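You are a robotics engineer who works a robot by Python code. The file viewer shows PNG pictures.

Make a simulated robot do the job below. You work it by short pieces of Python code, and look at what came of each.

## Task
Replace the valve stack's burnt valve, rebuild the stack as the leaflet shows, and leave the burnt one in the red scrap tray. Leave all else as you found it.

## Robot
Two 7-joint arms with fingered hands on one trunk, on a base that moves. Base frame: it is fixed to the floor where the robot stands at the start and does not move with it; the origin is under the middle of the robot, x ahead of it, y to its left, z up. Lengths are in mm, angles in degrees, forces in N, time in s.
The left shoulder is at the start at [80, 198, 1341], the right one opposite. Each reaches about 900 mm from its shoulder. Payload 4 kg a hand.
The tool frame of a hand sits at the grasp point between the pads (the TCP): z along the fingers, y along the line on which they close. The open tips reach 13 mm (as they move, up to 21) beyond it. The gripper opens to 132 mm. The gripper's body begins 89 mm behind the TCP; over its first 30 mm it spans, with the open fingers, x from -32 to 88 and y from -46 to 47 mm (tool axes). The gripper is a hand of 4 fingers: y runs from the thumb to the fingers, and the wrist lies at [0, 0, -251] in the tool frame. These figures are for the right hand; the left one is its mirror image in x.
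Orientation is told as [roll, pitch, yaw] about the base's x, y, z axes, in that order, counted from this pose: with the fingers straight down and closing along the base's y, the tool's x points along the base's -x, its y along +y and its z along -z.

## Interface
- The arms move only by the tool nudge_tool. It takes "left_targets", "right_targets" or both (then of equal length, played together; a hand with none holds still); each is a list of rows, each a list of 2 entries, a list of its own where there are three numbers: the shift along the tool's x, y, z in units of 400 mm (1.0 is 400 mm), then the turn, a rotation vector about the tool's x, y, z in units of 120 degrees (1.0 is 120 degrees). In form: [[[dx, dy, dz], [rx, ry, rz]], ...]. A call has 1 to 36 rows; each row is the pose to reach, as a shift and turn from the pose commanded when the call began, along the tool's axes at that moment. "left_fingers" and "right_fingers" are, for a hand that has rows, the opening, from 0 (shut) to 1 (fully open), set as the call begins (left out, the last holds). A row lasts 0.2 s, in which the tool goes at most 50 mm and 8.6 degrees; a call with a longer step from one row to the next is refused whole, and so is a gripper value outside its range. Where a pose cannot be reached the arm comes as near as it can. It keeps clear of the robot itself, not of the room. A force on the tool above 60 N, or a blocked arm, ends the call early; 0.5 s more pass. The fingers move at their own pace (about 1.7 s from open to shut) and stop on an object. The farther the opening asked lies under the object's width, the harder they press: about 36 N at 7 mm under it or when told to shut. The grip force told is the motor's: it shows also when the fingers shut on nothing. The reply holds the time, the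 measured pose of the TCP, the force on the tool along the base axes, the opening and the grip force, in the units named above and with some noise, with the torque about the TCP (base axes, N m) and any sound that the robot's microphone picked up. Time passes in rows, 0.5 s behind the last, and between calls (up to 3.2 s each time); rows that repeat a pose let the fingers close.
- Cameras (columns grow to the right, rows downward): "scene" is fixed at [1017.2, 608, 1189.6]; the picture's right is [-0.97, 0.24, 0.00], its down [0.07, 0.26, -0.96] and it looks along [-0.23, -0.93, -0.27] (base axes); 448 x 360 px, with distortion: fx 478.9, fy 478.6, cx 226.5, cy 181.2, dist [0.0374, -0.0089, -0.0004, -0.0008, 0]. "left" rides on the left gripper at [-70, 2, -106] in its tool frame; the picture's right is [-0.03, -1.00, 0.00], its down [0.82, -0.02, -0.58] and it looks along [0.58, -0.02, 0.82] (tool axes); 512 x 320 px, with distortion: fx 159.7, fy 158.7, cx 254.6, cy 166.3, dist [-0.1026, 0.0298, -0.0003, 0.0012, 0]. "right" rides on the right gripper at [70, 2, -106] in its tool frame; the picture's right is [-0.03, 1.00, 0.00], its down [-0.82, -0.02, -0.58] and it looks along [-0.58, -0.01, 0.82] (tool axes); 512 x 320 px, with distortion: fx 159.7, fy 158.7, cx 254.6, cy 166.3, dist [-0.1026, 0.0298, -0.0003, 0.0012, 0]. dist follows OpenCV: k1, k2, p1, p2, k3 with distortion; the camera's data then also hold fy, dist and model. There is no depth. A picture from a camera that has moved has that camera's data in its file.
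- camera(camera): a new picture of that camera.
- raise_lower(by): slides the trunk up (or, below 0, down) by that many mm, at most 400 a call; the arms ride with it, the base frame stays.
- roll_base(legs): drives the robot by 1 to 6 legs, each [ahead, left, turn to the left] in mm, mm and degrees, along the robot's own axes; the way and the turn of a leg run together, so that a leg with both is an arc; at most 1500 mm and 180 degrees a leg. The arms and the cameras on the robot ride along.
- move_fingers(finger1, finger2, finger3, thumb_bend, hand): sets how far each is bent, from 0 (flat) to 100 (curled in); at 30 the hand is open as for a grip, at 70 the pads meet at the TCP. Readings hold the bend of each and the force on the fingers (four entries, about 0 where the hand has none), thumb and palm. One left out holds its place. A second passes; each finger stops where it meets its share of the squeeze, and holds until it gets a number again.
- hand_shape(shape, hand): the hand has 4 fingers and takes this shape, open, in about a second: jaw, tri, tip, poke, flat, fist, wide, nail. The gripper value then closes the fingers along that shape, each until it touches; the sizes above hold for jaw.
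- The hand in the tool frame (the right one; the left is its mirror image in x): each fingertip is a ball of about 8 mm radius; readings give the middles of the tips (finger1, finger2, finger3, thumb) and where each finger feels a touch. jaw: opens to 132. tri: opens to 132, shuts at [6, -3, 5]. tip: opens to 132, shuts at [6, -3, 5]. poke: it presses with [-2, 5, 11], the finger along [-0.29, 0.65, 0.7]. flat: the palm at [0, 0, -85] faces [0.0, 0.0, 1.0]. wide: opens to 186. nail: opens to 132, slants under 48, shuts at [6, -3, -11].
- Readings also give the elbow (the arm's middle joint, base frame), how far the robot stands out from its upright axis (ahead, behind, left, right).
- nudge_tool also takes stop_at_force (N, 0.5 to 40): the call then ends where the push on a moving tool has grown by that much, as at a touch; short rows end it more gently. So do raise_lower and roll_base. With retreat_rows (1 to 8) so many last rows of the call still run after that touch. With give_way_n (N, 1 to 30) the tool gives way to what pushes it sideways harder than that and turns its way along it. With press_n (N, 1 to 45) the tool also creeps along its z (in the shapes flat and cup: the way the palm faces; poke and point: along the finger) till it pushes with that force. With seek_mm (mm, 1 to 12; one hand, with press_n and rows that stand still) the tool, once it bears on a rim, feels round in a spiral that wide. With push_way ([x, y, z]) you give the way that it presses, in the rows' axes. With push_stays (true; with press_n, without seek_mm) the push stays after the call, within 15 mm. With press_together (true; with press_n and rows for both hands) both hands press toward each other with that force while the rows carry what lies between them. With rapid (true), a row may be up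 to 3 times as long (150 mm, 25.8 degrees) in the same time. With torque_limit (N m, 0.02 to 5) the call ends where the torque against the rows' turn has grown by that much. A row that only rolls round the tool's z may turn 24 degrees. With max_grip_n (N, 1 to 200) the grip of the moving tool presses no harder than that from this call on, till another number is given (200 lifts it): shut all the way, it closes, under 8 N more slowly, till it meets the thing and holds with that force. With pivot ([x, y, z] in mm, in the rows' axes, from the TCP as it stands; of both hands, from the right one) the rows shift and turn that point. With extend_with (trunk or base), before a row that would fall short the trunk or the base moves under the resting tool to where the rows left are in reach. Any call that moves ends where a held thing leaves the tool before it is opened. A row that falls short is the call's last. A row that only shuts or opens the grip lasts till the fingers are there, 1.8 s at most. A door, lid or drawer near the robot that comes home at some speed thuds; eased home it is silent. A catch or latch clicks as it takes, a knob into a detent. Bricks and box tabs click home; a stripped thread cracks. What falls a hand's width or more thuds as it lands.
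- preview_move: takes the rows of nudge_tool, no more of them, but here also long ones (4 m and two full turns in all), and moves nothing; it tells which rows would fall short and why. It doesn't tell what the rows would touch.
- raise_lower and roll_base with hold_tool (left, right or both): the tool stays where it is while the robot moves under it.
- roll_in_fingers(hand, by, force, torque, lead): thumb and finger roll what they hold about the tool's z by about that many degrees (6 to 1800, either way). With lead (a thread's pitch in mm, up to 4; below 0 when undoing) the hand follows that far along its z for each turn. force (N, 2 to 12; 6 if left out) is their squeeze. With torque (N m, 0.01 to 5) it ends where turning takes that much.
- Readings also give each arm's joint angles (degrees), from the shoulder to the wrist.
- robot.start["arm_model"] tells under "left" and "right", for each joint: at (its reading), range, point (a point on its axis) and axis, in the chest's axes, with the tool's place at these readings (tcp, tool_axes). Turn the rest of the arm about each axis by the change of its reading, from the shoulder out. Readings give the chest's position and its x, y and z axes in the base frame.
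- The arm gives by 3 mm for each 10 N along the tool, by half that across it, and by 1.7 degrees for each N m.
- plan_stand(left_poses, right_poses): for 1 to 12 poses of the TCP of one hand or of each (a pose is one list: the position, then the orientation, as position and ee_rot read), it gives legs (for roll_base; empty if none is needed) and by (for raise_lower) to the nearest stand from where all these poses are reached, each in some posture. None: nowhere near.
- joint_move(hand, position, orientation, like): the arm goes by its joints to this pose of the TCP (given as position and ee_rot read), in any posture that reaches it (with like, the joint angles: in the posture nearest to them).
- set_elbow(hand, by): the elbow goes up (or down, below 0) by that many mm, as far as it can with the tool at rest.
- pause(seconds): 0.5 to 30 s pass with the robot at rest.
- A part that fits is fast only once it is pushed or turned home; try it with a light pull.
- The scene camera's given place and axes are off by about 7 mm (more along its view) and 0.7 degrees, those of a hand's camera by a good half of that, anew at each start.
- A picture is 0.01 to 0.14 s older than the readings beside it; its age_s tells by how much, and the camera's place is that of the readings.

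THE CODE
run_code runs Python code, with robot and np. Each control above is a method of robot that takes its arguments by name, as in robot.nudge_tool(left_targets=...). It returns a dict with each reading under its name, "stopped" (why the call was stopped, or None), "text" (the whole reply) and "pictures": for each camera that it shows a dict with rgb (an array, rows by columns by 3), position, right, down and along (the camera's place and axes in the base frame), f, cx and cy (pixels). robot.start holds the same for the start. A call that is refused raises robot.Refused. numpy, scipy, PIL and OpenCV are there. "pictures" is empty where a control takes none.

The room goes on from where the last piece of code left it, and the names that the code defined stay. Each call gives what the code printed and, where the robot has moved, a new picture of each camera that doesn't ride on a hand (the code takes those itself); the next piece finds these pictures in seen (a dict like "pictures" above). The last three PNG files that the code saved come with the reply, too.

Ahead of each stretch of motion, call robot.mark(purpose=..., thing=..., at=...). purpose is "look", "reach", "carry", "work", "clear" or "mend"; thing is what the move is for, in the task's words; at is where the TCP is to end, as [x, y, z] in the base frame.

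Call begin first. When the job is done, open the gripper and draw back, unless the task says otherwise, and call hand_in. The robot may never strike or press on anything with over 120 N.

Request:
begin()

```text
The code runs in /workdir/runs/start0.
t: 0.0
left_position: [461.7, 245.3, 992.0]
left_ee_rot: [0.1, 0.0, -0.1]
left_contact_force: [0.6, 0.0, -0.2]
left_ft_torque: [0.04, -0.03, -0.03]
left_width: 131.9
left_finger_force: 0.1
left_shape: jaw
left_bend: [30.0, 30.0, 30.0, 30.0]
left_finger forces: [0.0, 0.1, 0.0, 0.0, 0.0, 0.0]
left_fingertips: [[-18.2, 73.6, 5.9], [18.8, 74.8, 5.5], [18.4, -74.1, 5.4], [-18.3, -74.1, 5.1]]
left_joint angles: [7.0, -28.9, 95.3, 46.6, 60.4, -148.3, 143.3]
left_elbow: [166.9, 208.7, 1159.3]
right_position: [470.3, -229.3, 993.1]
right_ee_rot: [0.0, 0.0, -0.1]
right_contact_force: [0.8, -0.2, 0.7]
right_ft_torque: [0.01, -0.05, 0.02]
right_width: 132.1
right_finger_force: 0.1
right_shape: jaw
right_bend: [30.0, 30.0, 30.0, 30.0]
right_finger forces: [0.1, 0.0, 0.0, 0.1, 0.0, 0.0]
right_fingertips: [[17.9, 74.2, 4.9], [-17.9, 74.5, 5.2], [-17.7, -73.7, 4.6], [18.0, -73.3, 5.1]]
right_joint angles: [4.6, -21.2, 81.7, 57.5, 105.8, 163.9, 11.2]
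right_elbow: [185.0, -208.0, 1130.8]
trunk travel left (down, up): [-750.0, 90.0]
robot x, y, heading: [2.4, 0.3, 0.1]
stands out: [556.0, 275.0, 328.0, 312.0]
chest position: [2.2, 0.2, 1340.6]
chest axes: [[1.0, 0.0, -0.0018], [0.0, 1.0, 0.0], [0.0018, 0.0, 1.0]]
at 0 s; pictures: scene
```

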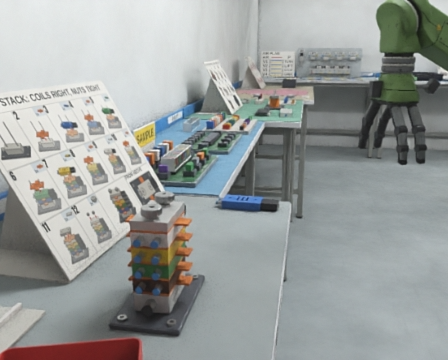

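```python
from PIL import Image
import cv2, json
print(robot.start.keys())
print(robot.start['arm_model'])
def save(p,name,s=2):
    im=Image.fromarray(np.asarray(p['rgb']).astype(np.uint8))
    im=im.resize((im.width*s,im.height*s),Image.LANCZOS); im.save(name)
P={}
for c in ['scene','left','right']:
    r=robot.camera(camera=c); p=r['pictures'][c]; P[c]=p
    print(c,{k:v for k,v in p.items() if k!='rgb'})
    save(p,c+'.png',3 if c=='scene' else 2)
```

```text
dict_keys(['stopped', 'text', 't', 'left_position', 'left_ee_rot', 'left_contact_force', 'left_ft_torque', 'left_width', 'left_finger_force', 'left_shape', 'left_bend', 'left_finger forces', 'left_fingertips', 'left_joint angles', 'left_elbow', 'right_position', 'right_ee_rot', 'right_contact_force', 'right_ft_torque', 'right_width', 'right_finger_force', 'right_shape', 'right_bend', 'right_finger forces', 'right_fingertips', 'right_joint angles', 'right_elbow', 'trunk travel left (down, up)', 'robot x, y, heading', 'stands out', 'chest position', 'chest axes', 'pictures', 'arm_model'])
{'left': {'at': [7.04, -28.88, 95.28, 46.55, 60.38, -148.34, 143.3], 'range': [[-107.0, 107.0], [-66.0, 124.0], [-26.0, 95.0], [2.0, 147.0], [-164.0, 164.0], [-164.0, 164.0], [-172.0, 172.0]], 'point': [[77.4, 197.5, 100.3], [77.6, 197.5, 0.3], [-2.6, 187.6, -146.9], [164.5, 208.2, -180.8], [267.6, 220.9, -175.8], [457.1, 244.3, -94.5], [457.4, 244.4, -164.5]], 'axis': [[-0.0018, 0.0, 1.0], [0.1225, -0.9925, 0.0002], [0.1225, -0.9925, 0.0002], [0.1225, -0.9925, 0.0002], [-0.9132, -0.1128, -0.3916], [-0.6969, -0.5172, 0.4969], [-0.0037, -0.0014, 1.0]], 'slides': [False, False, False, False, False, False, False], 'tcp': [458.0, 244.7, -345.8], 'tool_axes': [[-1.0, 0.0016, -0.0037], [0.0016, 1.0, 0.0014], [0.0037, 0.0014, -1.0]]},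 'right': {'at': [4.6, -21.16, 81.74, 57.52, 105.79, 163.9, 11.19], 'range': [[-107.0, 107.0], [-66.0, 124.0], [-26.0, 95.0], [2.0, 147.0], [-164.0, 164.0], [-164.0, 164.0], [-172.0, 172.0]], 'point': [[77.4, -197.6, 100.3], [77.6, -197.6, 0.3], [17.4, -192.7, -156.5], [181.0, -205.8, -207.3], [283.7, -214.1, -192.9], [466.0, -228.8, -94.8], [466.2, -228.8, -164.8]], 'axis': [[0.0018, 0.0, -1.0], [-0.0802, -0.9968, -0.0002], [-0.0802, -0.9968, -0.0002], [-0.0802, -0.9968, -0.0002], [0.8784, -0.0707, 0.4727], [0.8508, 0.168, -0.4979], [0.0027, 0.0, -1.0]], 'slides': [False, False, False, False, False, False, False], 'tcp': [466.7, -228.8, -346.1], 'tool_axes': [[-1.0, 0.0001, -0.0027], [0.0001, 1.0, 0.0], [0.0027, 0.0, -1.0]]}}
scene {'position': array([1017.2,  608. , 1189.6]), 'right': array([-0.9702,  0.2423,  0.    ]), 'down': array([ 0.0661,  0.2648, -0.962 ]), 'along': array([-0.2331, -0.9334, -0.2729]), 'f': 478.9, 'cx': 226.5, 'cy': 181.2, 'fy': 478.6, 'dist': array([ 0.0374, -0.0089, -0.0004, -0.0008,  0.    ]), 'model': 'radial', 'age_s': 0.07}
left {'position': array([ 531.4,  246.9, 1100.1]), 'right': array([ 0.0225, -0.9997, -0.0011]), 'down': array([-0.8163, -0.019 ,  0.5772]), 'along': array([-0.5771, -0.0122, -0.8166]), 'f': 159.7, 'cx': 254.6, 'cy': 166.3, 'fy': 158.7, 'dist': array([-0.1026,  0.0298, -0.0003,  0.0012,  0.    ]), 'model': 'radial', 'age_s': 0.017}
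right {'position': array([ 400.5, -228. , 1099.1]), 'right': array([ 2.610e-02,  9.997e-01, -1.000e-04]), 'down': array([ 0.8165, -0.0212,  0.5771]), 'along': array([ 0.5769, -0.0152, -0.8167]), 'f': 159.7, 'cx': 254.6, 'cy': 166.3, 'fy': 158.7, 'dist': array([-0.1026,  0.0298, -0.0003,  0.0012,  0.    ]), 'model': 'radial', 'age_s': 0.047}
at 0 s; pictures: scene.png, left.png, right.png
```

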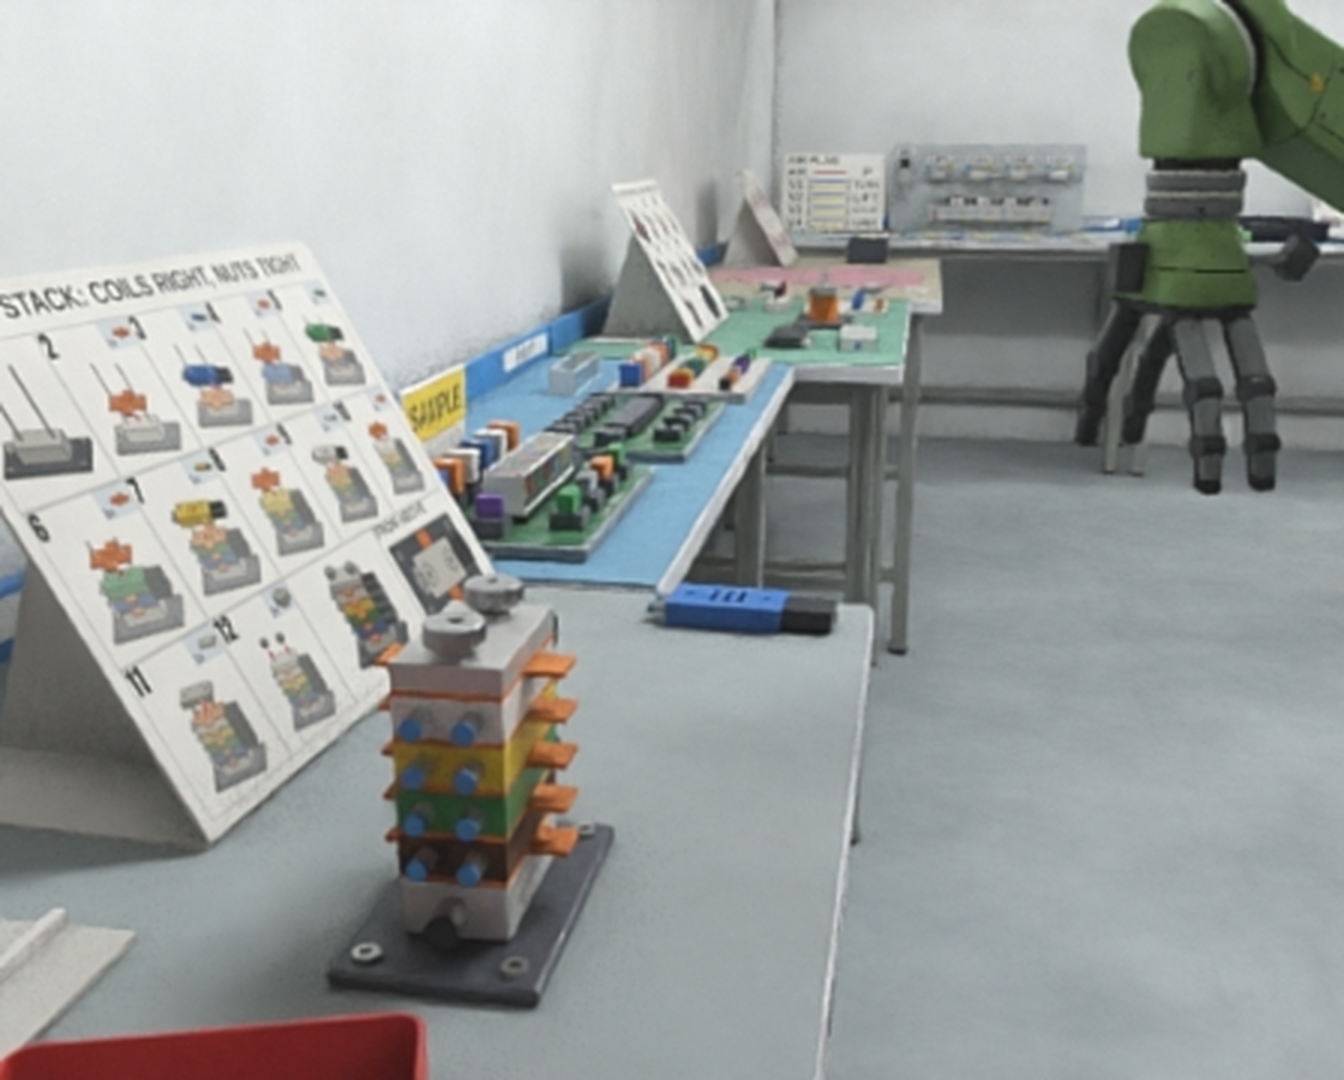

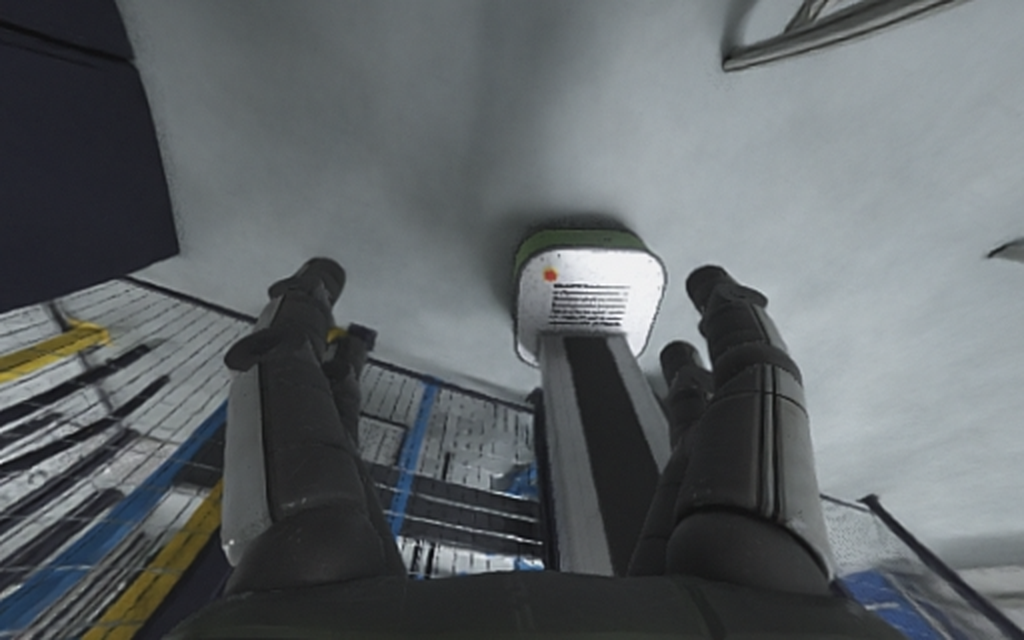

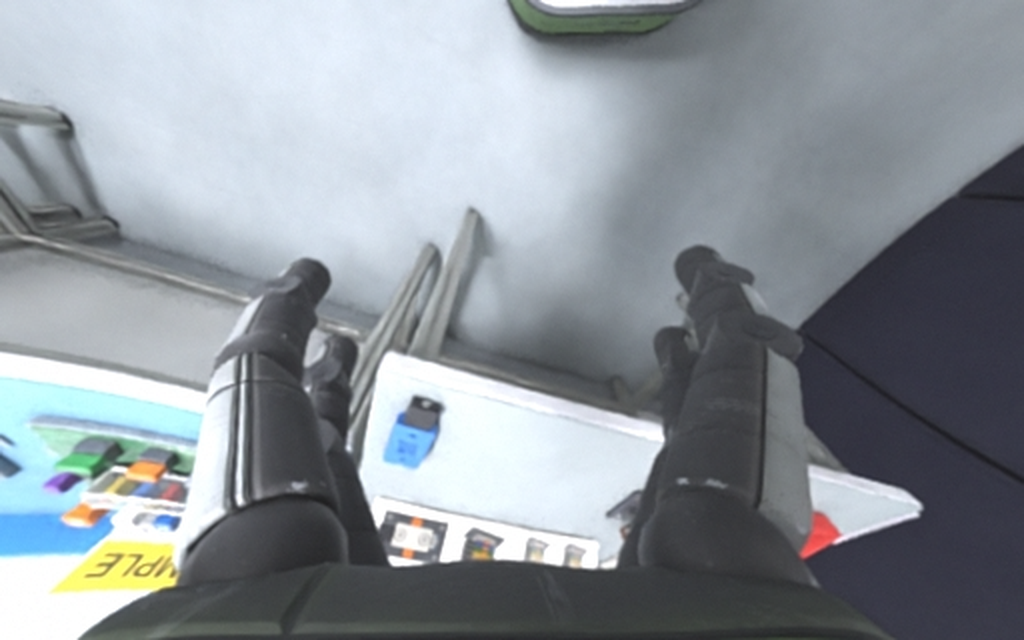

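```python
from scipy.spatial.transform import Rotation as Rot
def K(p): return np.array([[p['f'],0,p['cx']],[0,p.get('fy',p['f']),p['cy']],[0,0,1.]])
def ray(p,u,v):
    n=cv2.undistortPointsIter(np.array([[[u,v]]],float),K(p),np.array(p['dist']),None,None,(cv2.TERM_CRITERIA_COUNT|cv2.TERM_CRITERIA_EPS,100,1e-9))[0,0]
    d=n[0]*np.array(p['right'])+n[1]*np.array(p['down'])+np.array(p['along'])
    return np.array(p['position'],float),d/np.linalg.norm(d)
def onz(p,u,v,z):
    o,d=ray(p,u,v); return o+d*(z-o[2])/d[2]
def proj(p,X):
    X=np.atleast_2d(np.array(X,float))-np.array(p['position'])
    C=np.stack([X@p['right'],X@p['down'],X@p['along']],1)
    return cv2.projectPoints(C,np.zeros(3),np.zeros(3),K(p),np.array(p['dist']))[0][:,0]
def tri(obs):
    A=np.zeros((3,3));b=np.zeros(3);rs=[]
    for p,u,v in obs:
        o,d=ray(p,u,v);M=np.eye(3)-np.outer(d,d);A+=M;b+=M@o;rs.append((o,M))
    X=np.linalg.solve(A,b)
    return X,[round(float(np.linalg.norm(M@(X-o))),1) for o,M in rs]
def crop(p,box,name,s=6,grid=0):
    im=Image.fromarray(np.asarray(p['rgb']).astype(np.uint8)).crop(box)
    im=im.resize((im.width*s,im.height*s),Image.BICUBIC)
    if grid:
        from PIL import ImageDraw
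        d=ImageDraw.Draw(im)
        for x in range((box[0]//grid+1)*grid,box[2],grid):
            X=(x-box[0]+.5)*s; d.line([(X,0),(X,8)],fill=(255,0,0)); d.text((X+2,8),str(x),fill=(255,0,0))
            for y in range((box[1]//grid+1)*grid,box[3],grid):
                Y=(y-box[1]+.5)*s; d.ellipse([X-1,Y-1,X+1,Y+1],fill=(255,0,255))
        for y in range((box[1]//grid+1)*grid,box[3],grid):
            Y=(y-box[1]+.5)*s; d.line([(0,Y),(8,Y)],fill=(255,0,0)); d.text((10,Y-5),str(y),fill=(255,0,0))
    im.save(name)
np.set_printoptions(precision=1,suppress=True,linewidth=160)
print('corner',tri([(P['scene'],289,202),(P['right'],193,176)]))
print('coil end',tri([(P['scene'],278,205),(P['right'],214,200)]))
print('blue end',tri([(P['scene'],221,200),(P['right'],201,230)]))
# average several scene pictures
def avg(c,n=8):
    ps=[robot.camera(camera=c)['pictures'][c] for i in range(n)]
    p=dict(ps[-1]); p['rgb']=np.mean([q['rgb'].astype(float) for q in ps],0).round().astype(np.uint8)
    for k in ['position','right','down','along']: p[k]=np.mean([q[k] for q in ps],0)
    return p
S0=avg('scene',6)
crop(S0,(0,70,180,290),'a.png',6)
crop(S0,(95,180,225,345),'b.png',7,10)
R0=avg('right',4)
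crop(R0,(170,160,470,300),'c.png',5,10)
print(robot.camera(camera='left')['text'])
```

```text
corner (array([ 617.9, -372.7,  835.8]), [8.4, 8.4])
coil end (array([ 666.9, -327.3,  853.1]), [1.2, 1.2])
blue end (array([ 781.9, -383.9,  856.1]), [0.6, 0.6])
taken
at 0 s; pictures: a.png, b.png, c.png
```

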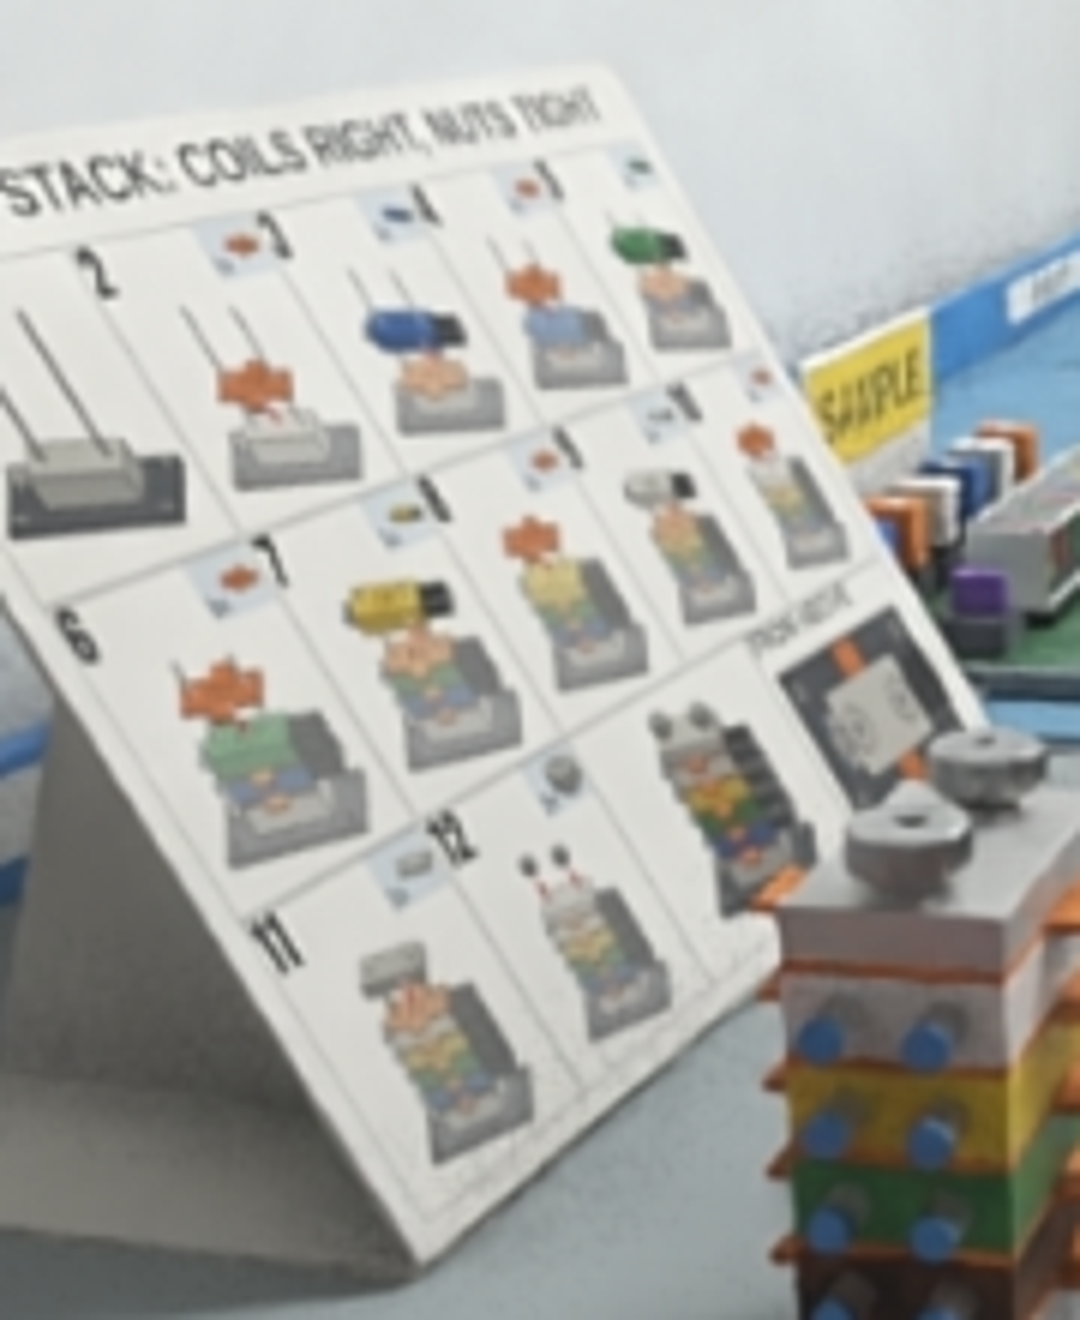

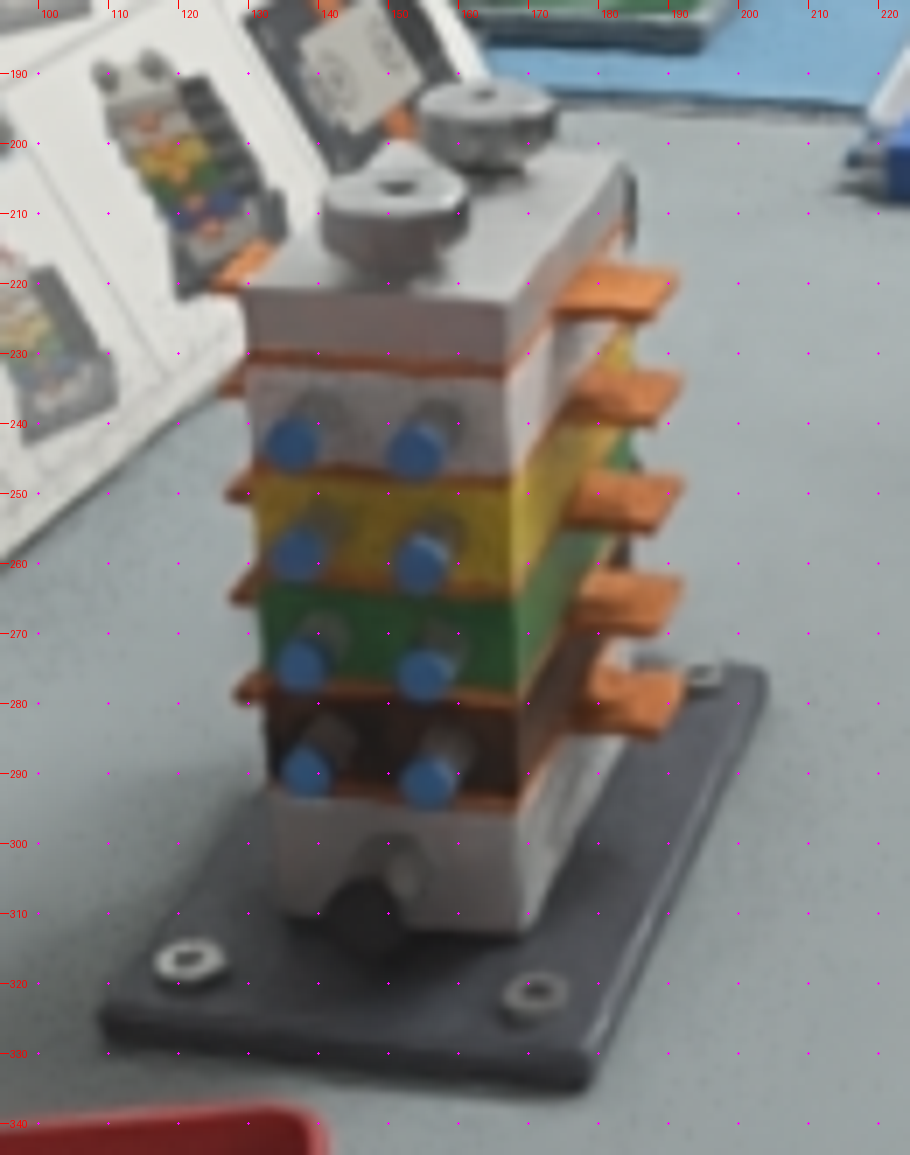

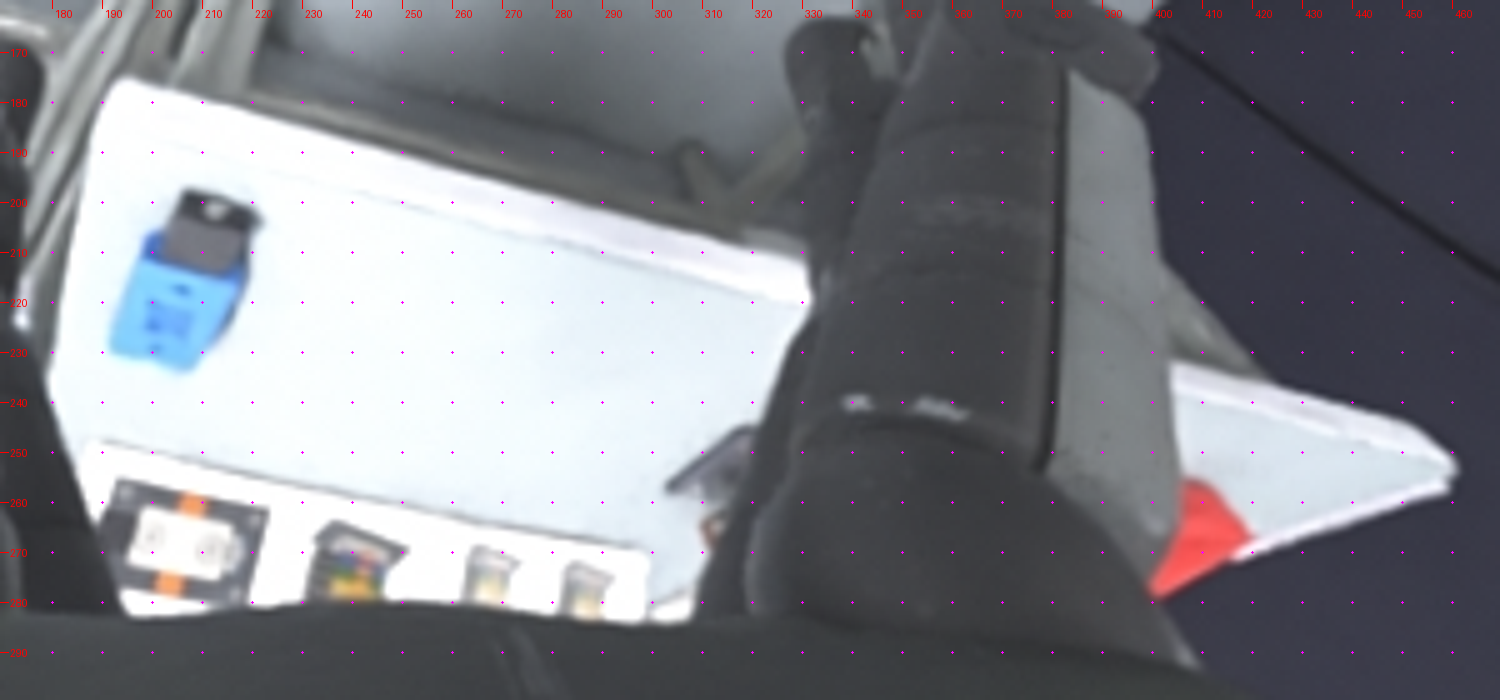

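```python
print('corner',tri([(S0,289,202),(R0,191,186)]))
print('plate far corner',tri([(S0,203.5,276),(R0,319,245)]))
for z in [830,840,850]:
    print(z)
    for n,(u,v) in dict(c=(289,203),e1=(281,290),e2=(273,359),pl1=(109,329),pl2=(178.5,335),pl3=(204,280),leaf1=(69,282),leaf2=(128,235),rack=(44,312),sp1=(220,208),sp2=(278,211)).items():
        print('  S',n,onz(S0,u,v,z))
    for n,(u,v) in dict(c=(191,186),e1=(240,197),e2=(330,221),e3=(459,254),side=(417,271),leaf=(298,269),leaf2=(187,247)).items():
        print('  R',n,onz(R0,u,v,z))
```

```text
corner (array([ 626.4, -370.7,  845.5]), [2.1, 2.1])
plate far corner (array([889.4, -39.8, 850.6]), [3.0, 3.0])
830
  S c [ 612.2 -402.2  830. ]
  S e1 [776.8 -11.2 830. ]
  S e2 [844.1 143.5 830. ]
  S pl1 [1032.2   31.5  830. ]
  S pl2 [945.9  67.7 830. ]
  S pl3 [884.4 -71.3 830. ]
  S leaf1 [1091.4 -117.5  830. ]
  S leaf2 [ 992.1 -292.3  830. ]
  S rack [1119.2  -34.1  830. ]
  S sp1 [ 779.2 -406.5  830. ]
  S sp2 [ 657.  -354.7  830. ]
  R c [ 642.8 -381.4  830. ]
  R e1 [ 680.6 -270.5  830. ]
  R e2 [788.3 -23.4 830. ]
  R e3 [1030.   545.6  830. ]
  R side [1205.1  498.4  830. ]
  R leaf [1121.6  -66.7  830. ]
  R leaf2 [ 928.3 -475.9  830. ]
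840
  S c [ 623.5 -374.1  840. ]
  S e1 [783.5   6.  840. ]
  S e2 [849.  156.4 840. ]
  S pl1 [1031.8   47.5  840. ]
  S pl2 [947.9  82.7 840. ]
  S pl3 [888.1 -52.5 840. ]
  S leaf1 [1089.3  -97.3  840. ]
  S leaf2 [ 992.8 -267.3  840. ]
  S rack [1116.4  -16.2  840. ]
  S sp1 [ 785.9 -378.3  840. ]
  S sp2 [ 667.1 -327.9  840. ]
  R c [ 633.8 -375.7  840. ]
  R e1 [ 670.2 -268.9  840. ]
  R e2 [773.9 -31.  840. ]
  R e3 [1006.6  516.9  840. ]
  R side [1175.2  471.4  840. ]
  R leaf [1094.8  -72.7  840. ]
  R leaf2 [ 908.7 -466.7  840. ]
850
  S c [ 634.8 -346.   850. ]
  S e1 [790.2  23.2 850. ]
  S e2 [853.8 169.3 850. ]
  S pl1 [1031.4   63.6  850. ]
  S pl2 [949.9  97.7 850. ]
  S pl3 [891.8 -33.6 850. ]
  S leaf1 [1087.3  -77.2  850. ]
  S leaf2 [ 993.5 -242.2  850. ]
  S rack [1113.5    1.6  850. ]
  S sp1 [ 792.5 -350.1  850. ]
  S sp2 [ 677.1 -301.1  850. ]
  R c [ 624.8 -370.   850. ]
  R e1 [ 659.8 -267.3  850. ]
  R e2 [759.5 -38.6 850. ]
  R e3 [983.2 488.1 850. ]
  R side [1145.3  444.4  850. ]
  R leaf [1068.   -78.7  850. ]
  R leaf2 [ 889.  -457.5  850. ]
at 0 s; pictures: none, as the robot has not moved
```

```python
R_DOWN=np.diag([-1.,1,-1])
def Rrpy(rpy): return Rot.from_euler('xyz',rpy,degrees=True).as_matrix()@R_DOWN
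def rpy(R): return Rot.from_matrix(R@R_DOWN.T).as_euler('xyz',degrees=True)
last=robot.start
CMD={}
def sync(r,hands=('left','right')):
    for h in hands: CMD[h]=(np.array(r[h+'_position'],float),Rrpy(r[h+'_ee_rot']))
sync(last)
def show(r,hands=('left','right')):
    print('t',r['t'],'stopped',r['stopped'])
    for h in hands:
        print(' ',h,'p',r[h+'_position'],'rot',r[h+'_ee_rot'],'F',r[h+'_contact_force'],'T',r[h+'_ft_torque'],'w',r[h+'_width'],'g',r[h+'_finger_force'],'ff',r[h+'_finger forces'])
    for k in r:
        if 'sound' in k or 'heard' in k: print('  SOUND',r[k])
def rel(h,poses):
    p0,R0_=CMD[h]
    return [[list(map(float,R0_.T@(p-p0)/400)),list(map(float,np.degrees(Rot.from_matrix(R0_.T@R).as_rotvec())/120))] for p,R in poses]
def run(left=None,right=None,lf=None,rf=None,quiet=False,**kw):
    global last
    a={}
    if left is not None and right is not None:
        n=max(len(left),len(right)); left=left+[left[-1]]*(n-len(left)); right=right+[right[-1]]*(n-len(right))
    if left is not None: a['left_targets']=rel('left',left)
    if right is not None: a['right_targets']=rel('right',right)
    if lf is not None: a['left_fingers']=float(lf)
    if rf is not None: a['right_fingers']=float(rf)
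    r=robot.nudge_tool(**a,**kw); last=r
    hs=[h for h,x in (('left',left),('right',right)) if x is not None]
    for h,x in (('left',left),('right',right)):
        if x is not None:
            CMD[h]=(x[-1][0].copy(),x[-1][1].copy())
    if r['stopped'] or 'press_n' in kw or 'give_way_n' in kw: sync(r,hs)
    if not quiet: show(r,hs)
    return r
def line(h,p,R=None,step=40,astep=7.5,start=None):
    p0,Ra=start or CMD[h]; p=np.array(p,float); R=Ra if R is None else R
    rv=Rot.from_matrix(R@Ra.T).as_rotvec()
    n=int(max(1,np.ceil(np.linalg.norm(p-p0)/step),np.ceil(np.degrees(np.linalg.norm(rv))/astep)))
    return [(p0+(p-p0)*s,Rot.from_rotvec(rv*s).as_matrix()@Ra) for s in np.arange(1,n+1)/n]
robot.mark(purpose='reach',thing='valve stack',at=[790,-205,1082])
r=robot.raise_lower(by=90); sync(r); show(r)
rows=line('left',CMD['left'][0]+[0,0,20],Rrpy([0,0,-90]),astep=8.3)
print(robot.preview_move(left_targets=rel('left',rows))['text'])
```

```text
t 1.6 stopped None
  left p [461.6, 244.0, 1082.8] rot [0.1, 0.0, -0.1] F [0.4, 0.5, 0.0] T [0.02, 0.02, 0.03] w 131.9 g 0.1 ff [0.0, 0.0, 0.1, 0.0, 0.0, 0.0]
  right p [471.9, -228.3, 1081.2] rot [0.0, 0.0, -0.1] F [0.1, 0.2, -0.7] T [0.02, -0.01, 0.0] w 132.1 g 0.0 ff [0.0, 0.1, 0.0, 0.1, 0.1, 0.1]
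every row is in reach
left fingertips at the last pose, as now bent (base frame): [[535.0, 227.0, 1099.0], [535.0, 263.0, 1098.0], [387.0, 263.0, 1098.0], [387.0, 227.0, 1098.0]]
at 2 s; pictures: scene
```

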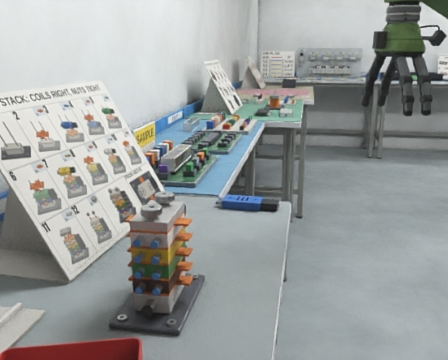

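```python
robot.mark(purpose='reach',thing='valve stack',at=[975,230,1102])
r=run(left=rows)
r=robot.roll_base(legs=[[0,0,-23.5],[335,355,0]]); sync(r); show(r); print(r['robot x, y, heading'],r['stands out'],r['left_joint angles'],r['right_joint angles'])
L1=avg('left',4);R1=avg('right',4)
save(L1,'l.png',3);save(R1,'r.png',3)
```

```text
t 4.4 stopped None
  left p [461.1, 243.9, 1102.6] rot [0.2, 0.1, -90.1] F [1.3, 0.6, -0.3] T [0.03, 0.03, 0.0] w 131.9 g 0.1 ff [0.0, 0.0, 0.1, 0.0, 0.0, 0.0]
t 9.0 stopped None
  left p [976.5, 220.9, 1103.1] rot [0.0, 0.0, -114.1] F [-0.8, 0.0, 0.4] T [-0.04, -0.01, -0.01] w 131.9 g 0.1 ff [0.1, 0.0, 0.1, 0.1, 0.1, 0.0]
  right p [791.3, -216.4, 1083.4] rot [0.0, 0.2, -24.2] F [0.8, -0.2, 0.2] T [0.0, 0.0, 0.02] w 132.1 g 0.0 ff [0.0, 0.0, 0.0, 0.1, 0.0, 0.0]
[457.2, 183.3, -24.2] [546.0, 275.0, 300.0, 311.0] [7.0, -25.1, 91.0, 52.6, 75.1, -165.0, 68.1] [4.6, -21.3, 82.7, 56.7, 105.7, 164.0, 11.1]
at 9 s; pictures: scene, l.png, r.png
```

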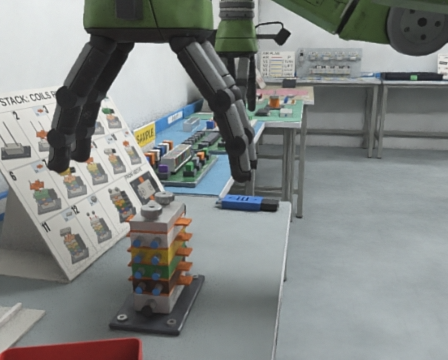

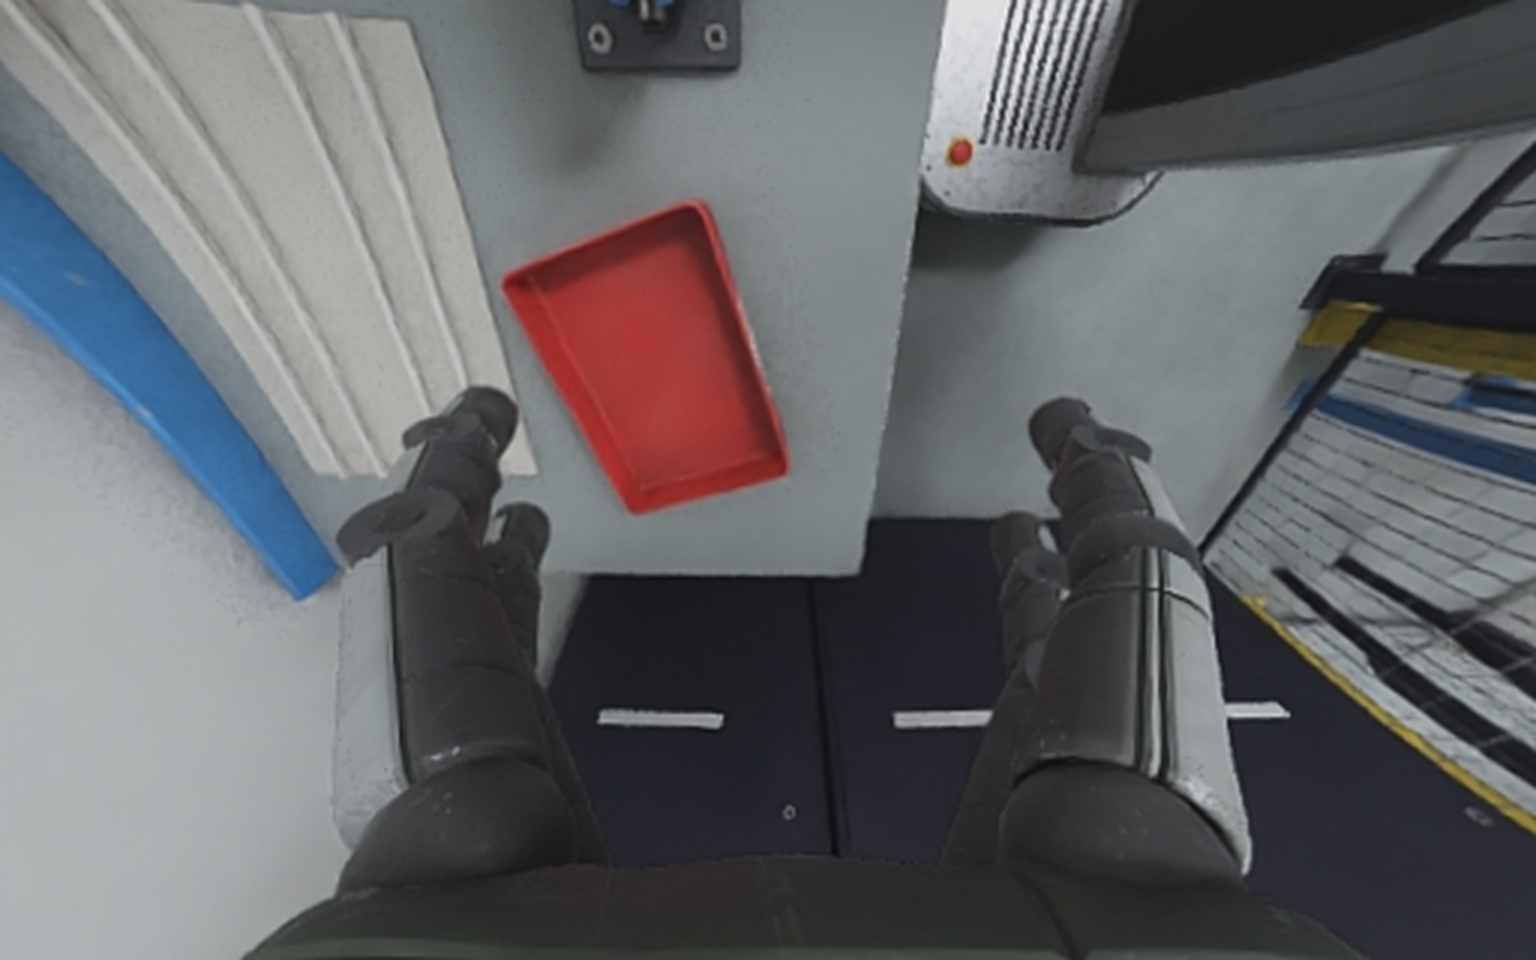

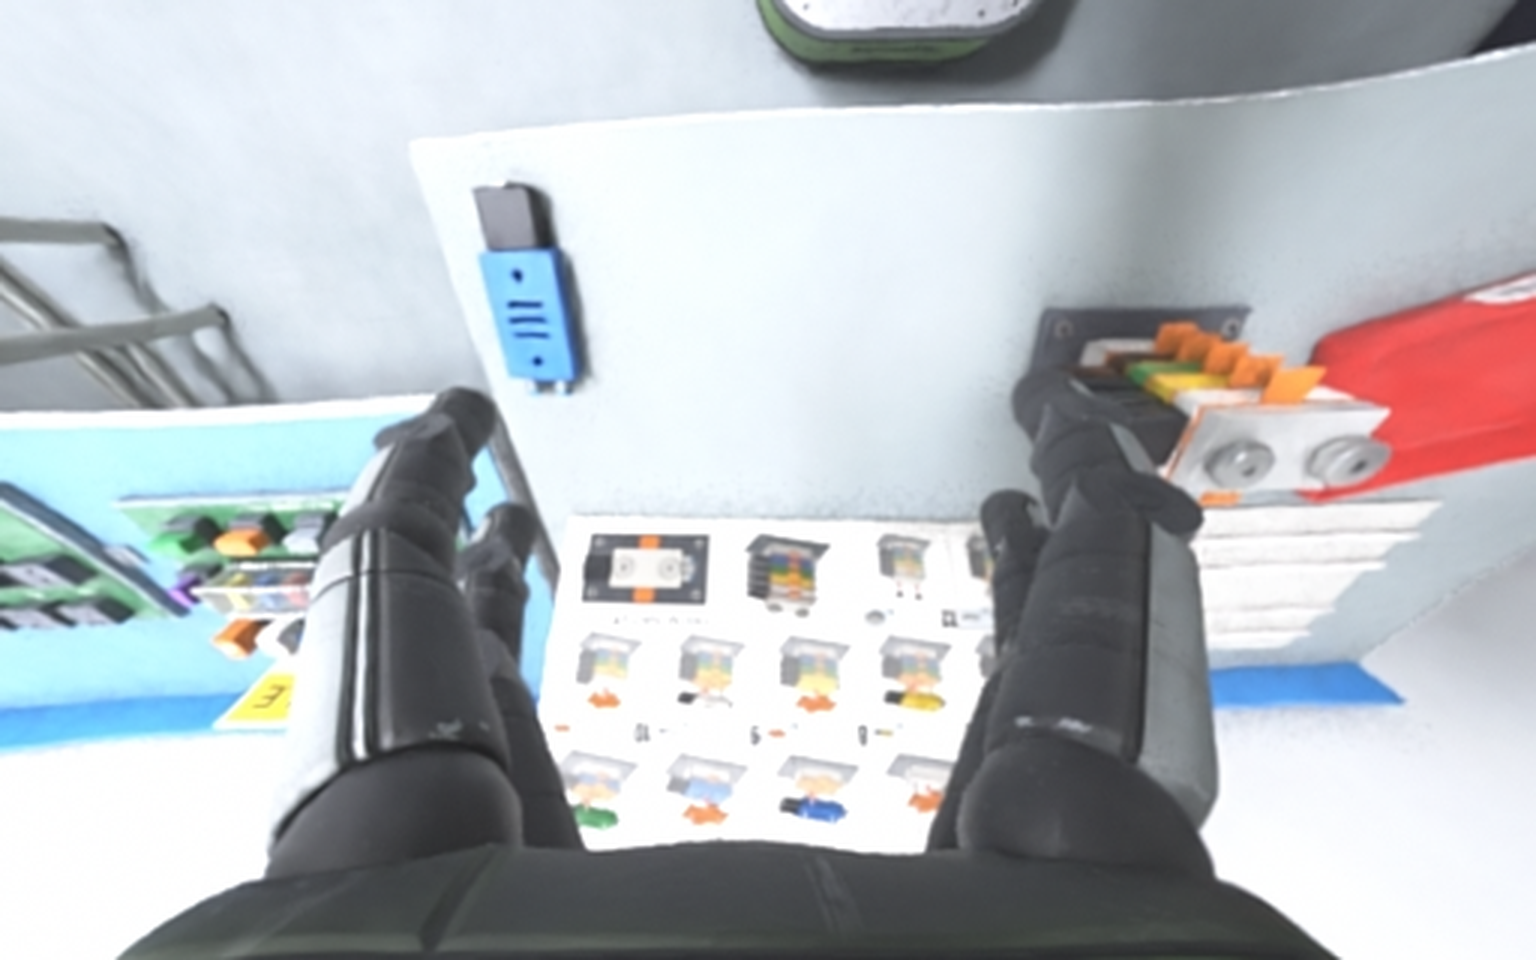

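```python
S1=avg('scene',8)
crop(R1,(335,90,475,180),'a.png',10,10)
crop(R1,(140,50,220,140),'b.png',10,10)
crop(S1,(118,185,198,300),'c.png',11,5)
```

```text
at 9 s; pictures: a.png, b.png, c.png
```

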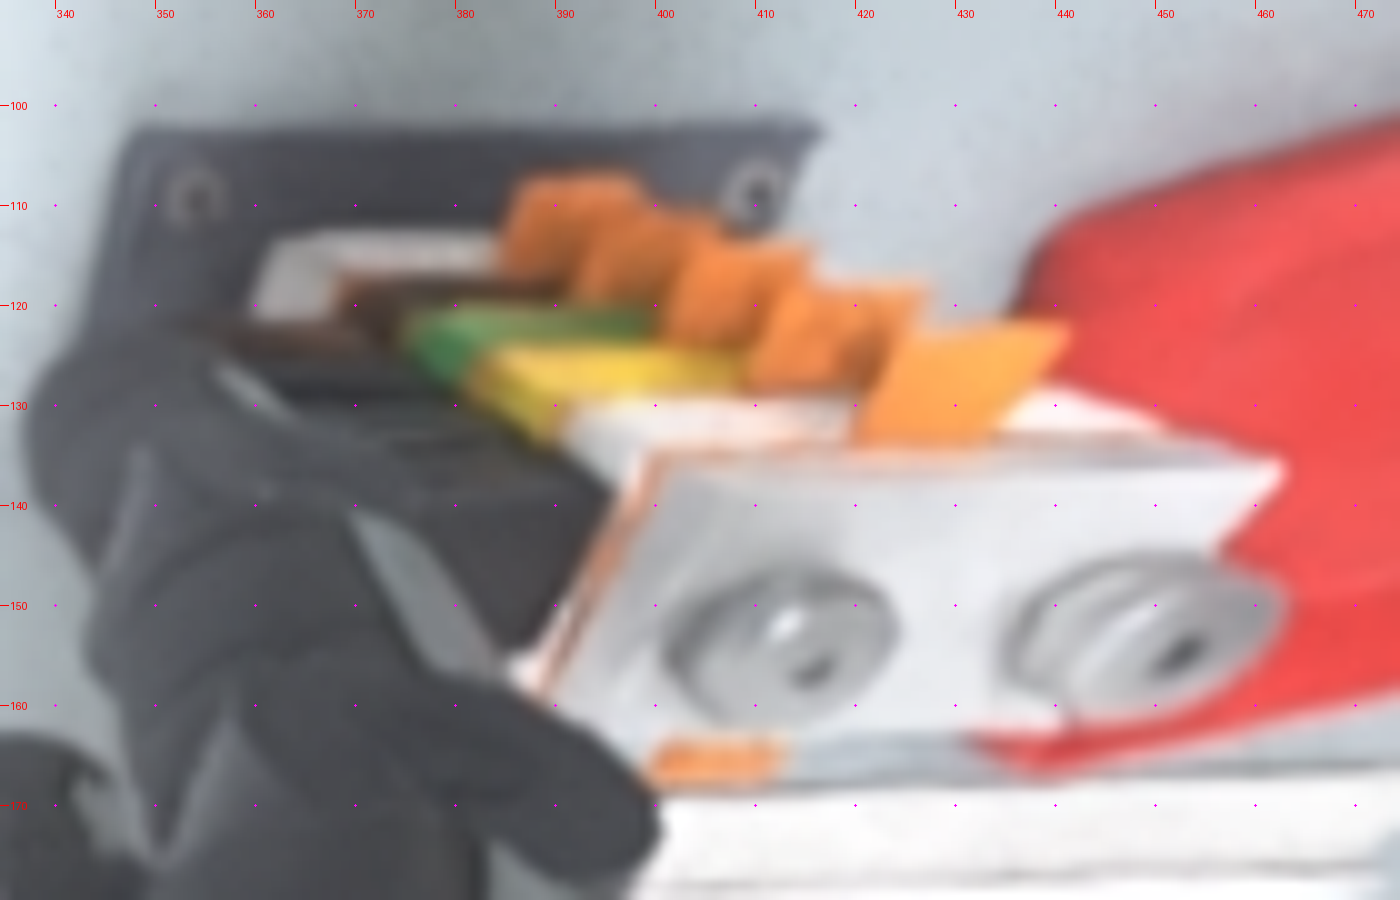

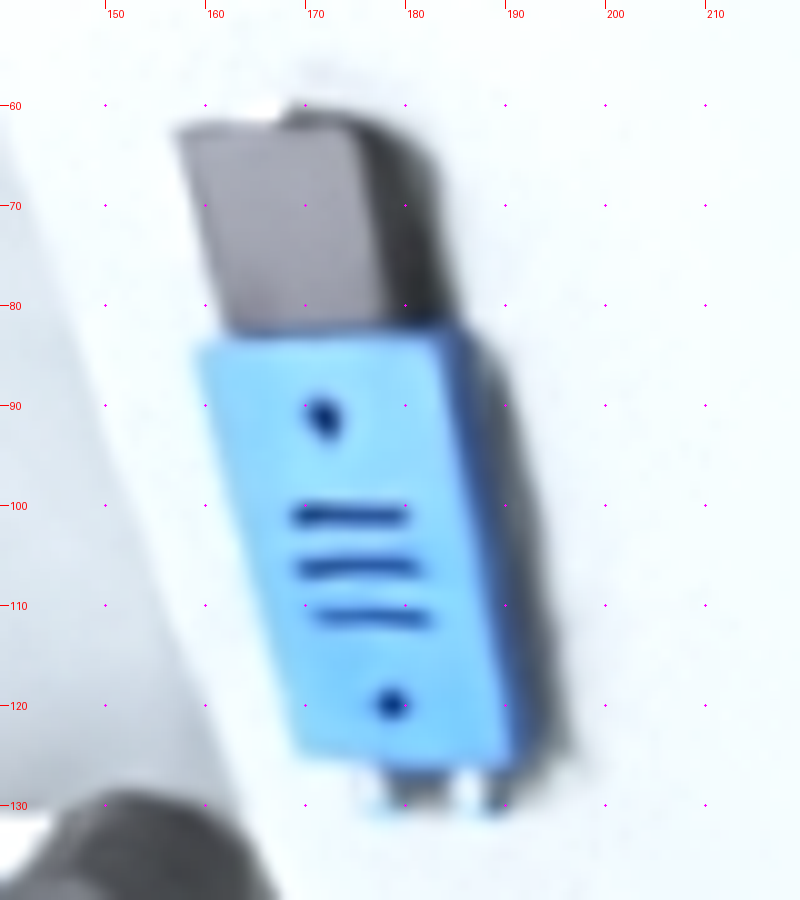

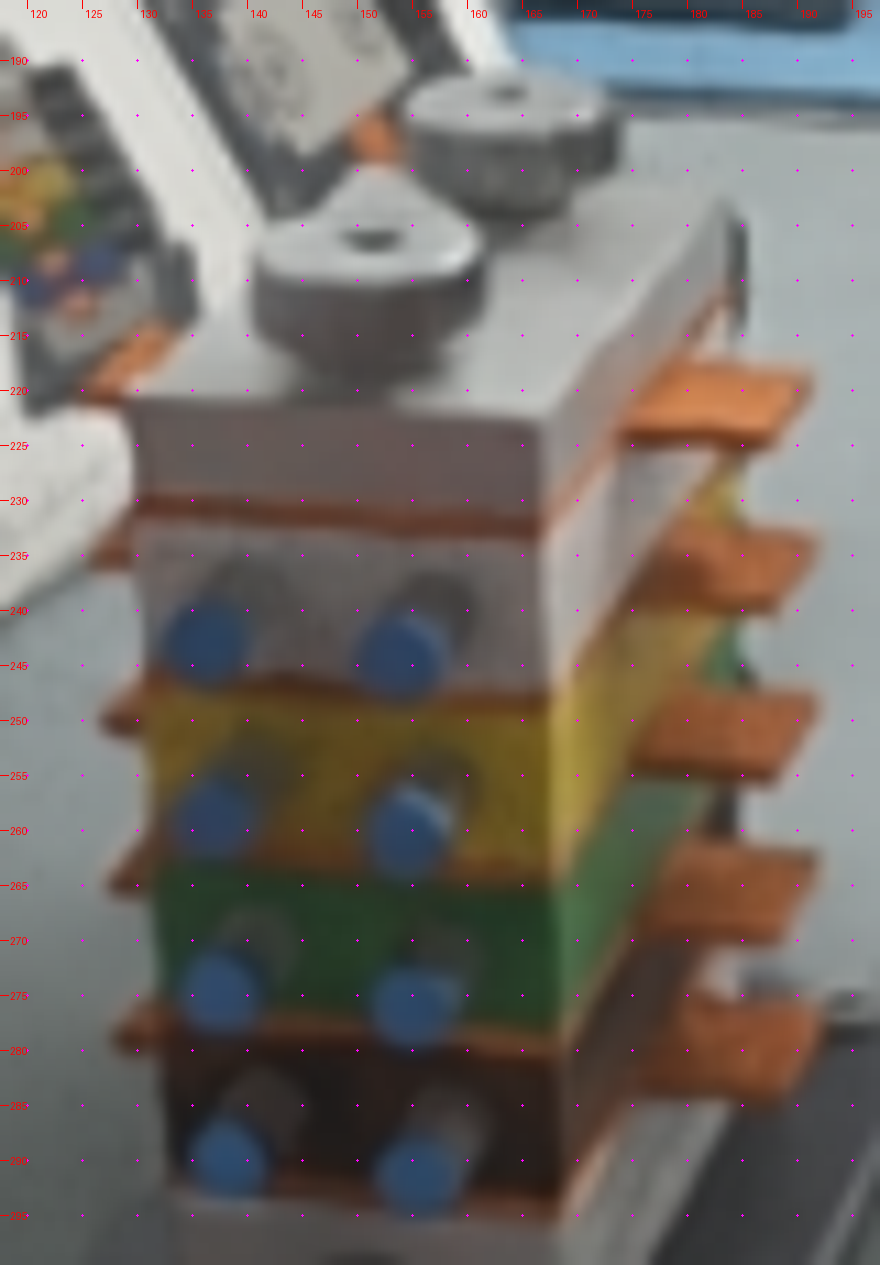

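```python
def T(n,obs):
    X,e=tri(obs); print(n,X,e); return X
nl=T('nutL',[(S1,151.2,206.3),(R1,452.3,155)])
nr=T('nutR',[(S1,163.7,193),(R1,415.6,156.3)])
c1=T('plate FL top',[(S1,167,222.5),(R1,463,136)])
c2=T('plate FR top',[(S1,183.3,202.5),(R1,402,137)])
t1=T('tab FL',[(S1,187.5,224),(R1,442,121.7)])
t2=T('tab FR',[(S1,191.7,218.5),(R1,426.5,122.7)])
b1=T('screw FL',[(S1,171,321.3),(R1,410,109),(L1,238.3,11.5)])
b2=T('screw BL',[(S1,121.5,316.5),(L1,199.5,12.3)])
b3=T('screw FR',[(S1,194.8,275.8),(R1,354,109.3)])
crop(L1,(180,0,260,40),'a.png',12,10)
crop(S1,(215,185,295,225),'b.png',12,10)
```

```text
nutL [968.4  39.9 995.2] [3.8, 3.8]
nutR [946.5 -12.6 994.9] [4.0, 4.0]
plate FL top [951.5  61.4 980.2] [4.2, 4.2]
plate FR top [917.5 -21.5 976. ] [5.2, 5.2]
tab FL [922.1  40.6 967.8] [5.1, 5.1]
tab FR [913.5  19.5 967.2] [4.5, 4.5]
screw FL [950.1  80.7 857.6] [6.4, 4.4, 2.4]
screw BL [1011.7   54.6  858.6] [3.8, 3.8]
screw FR [901.1 -34.5 856. ] [4.7, 4.7]
at 9 s; pictures: a.png, b.png
```

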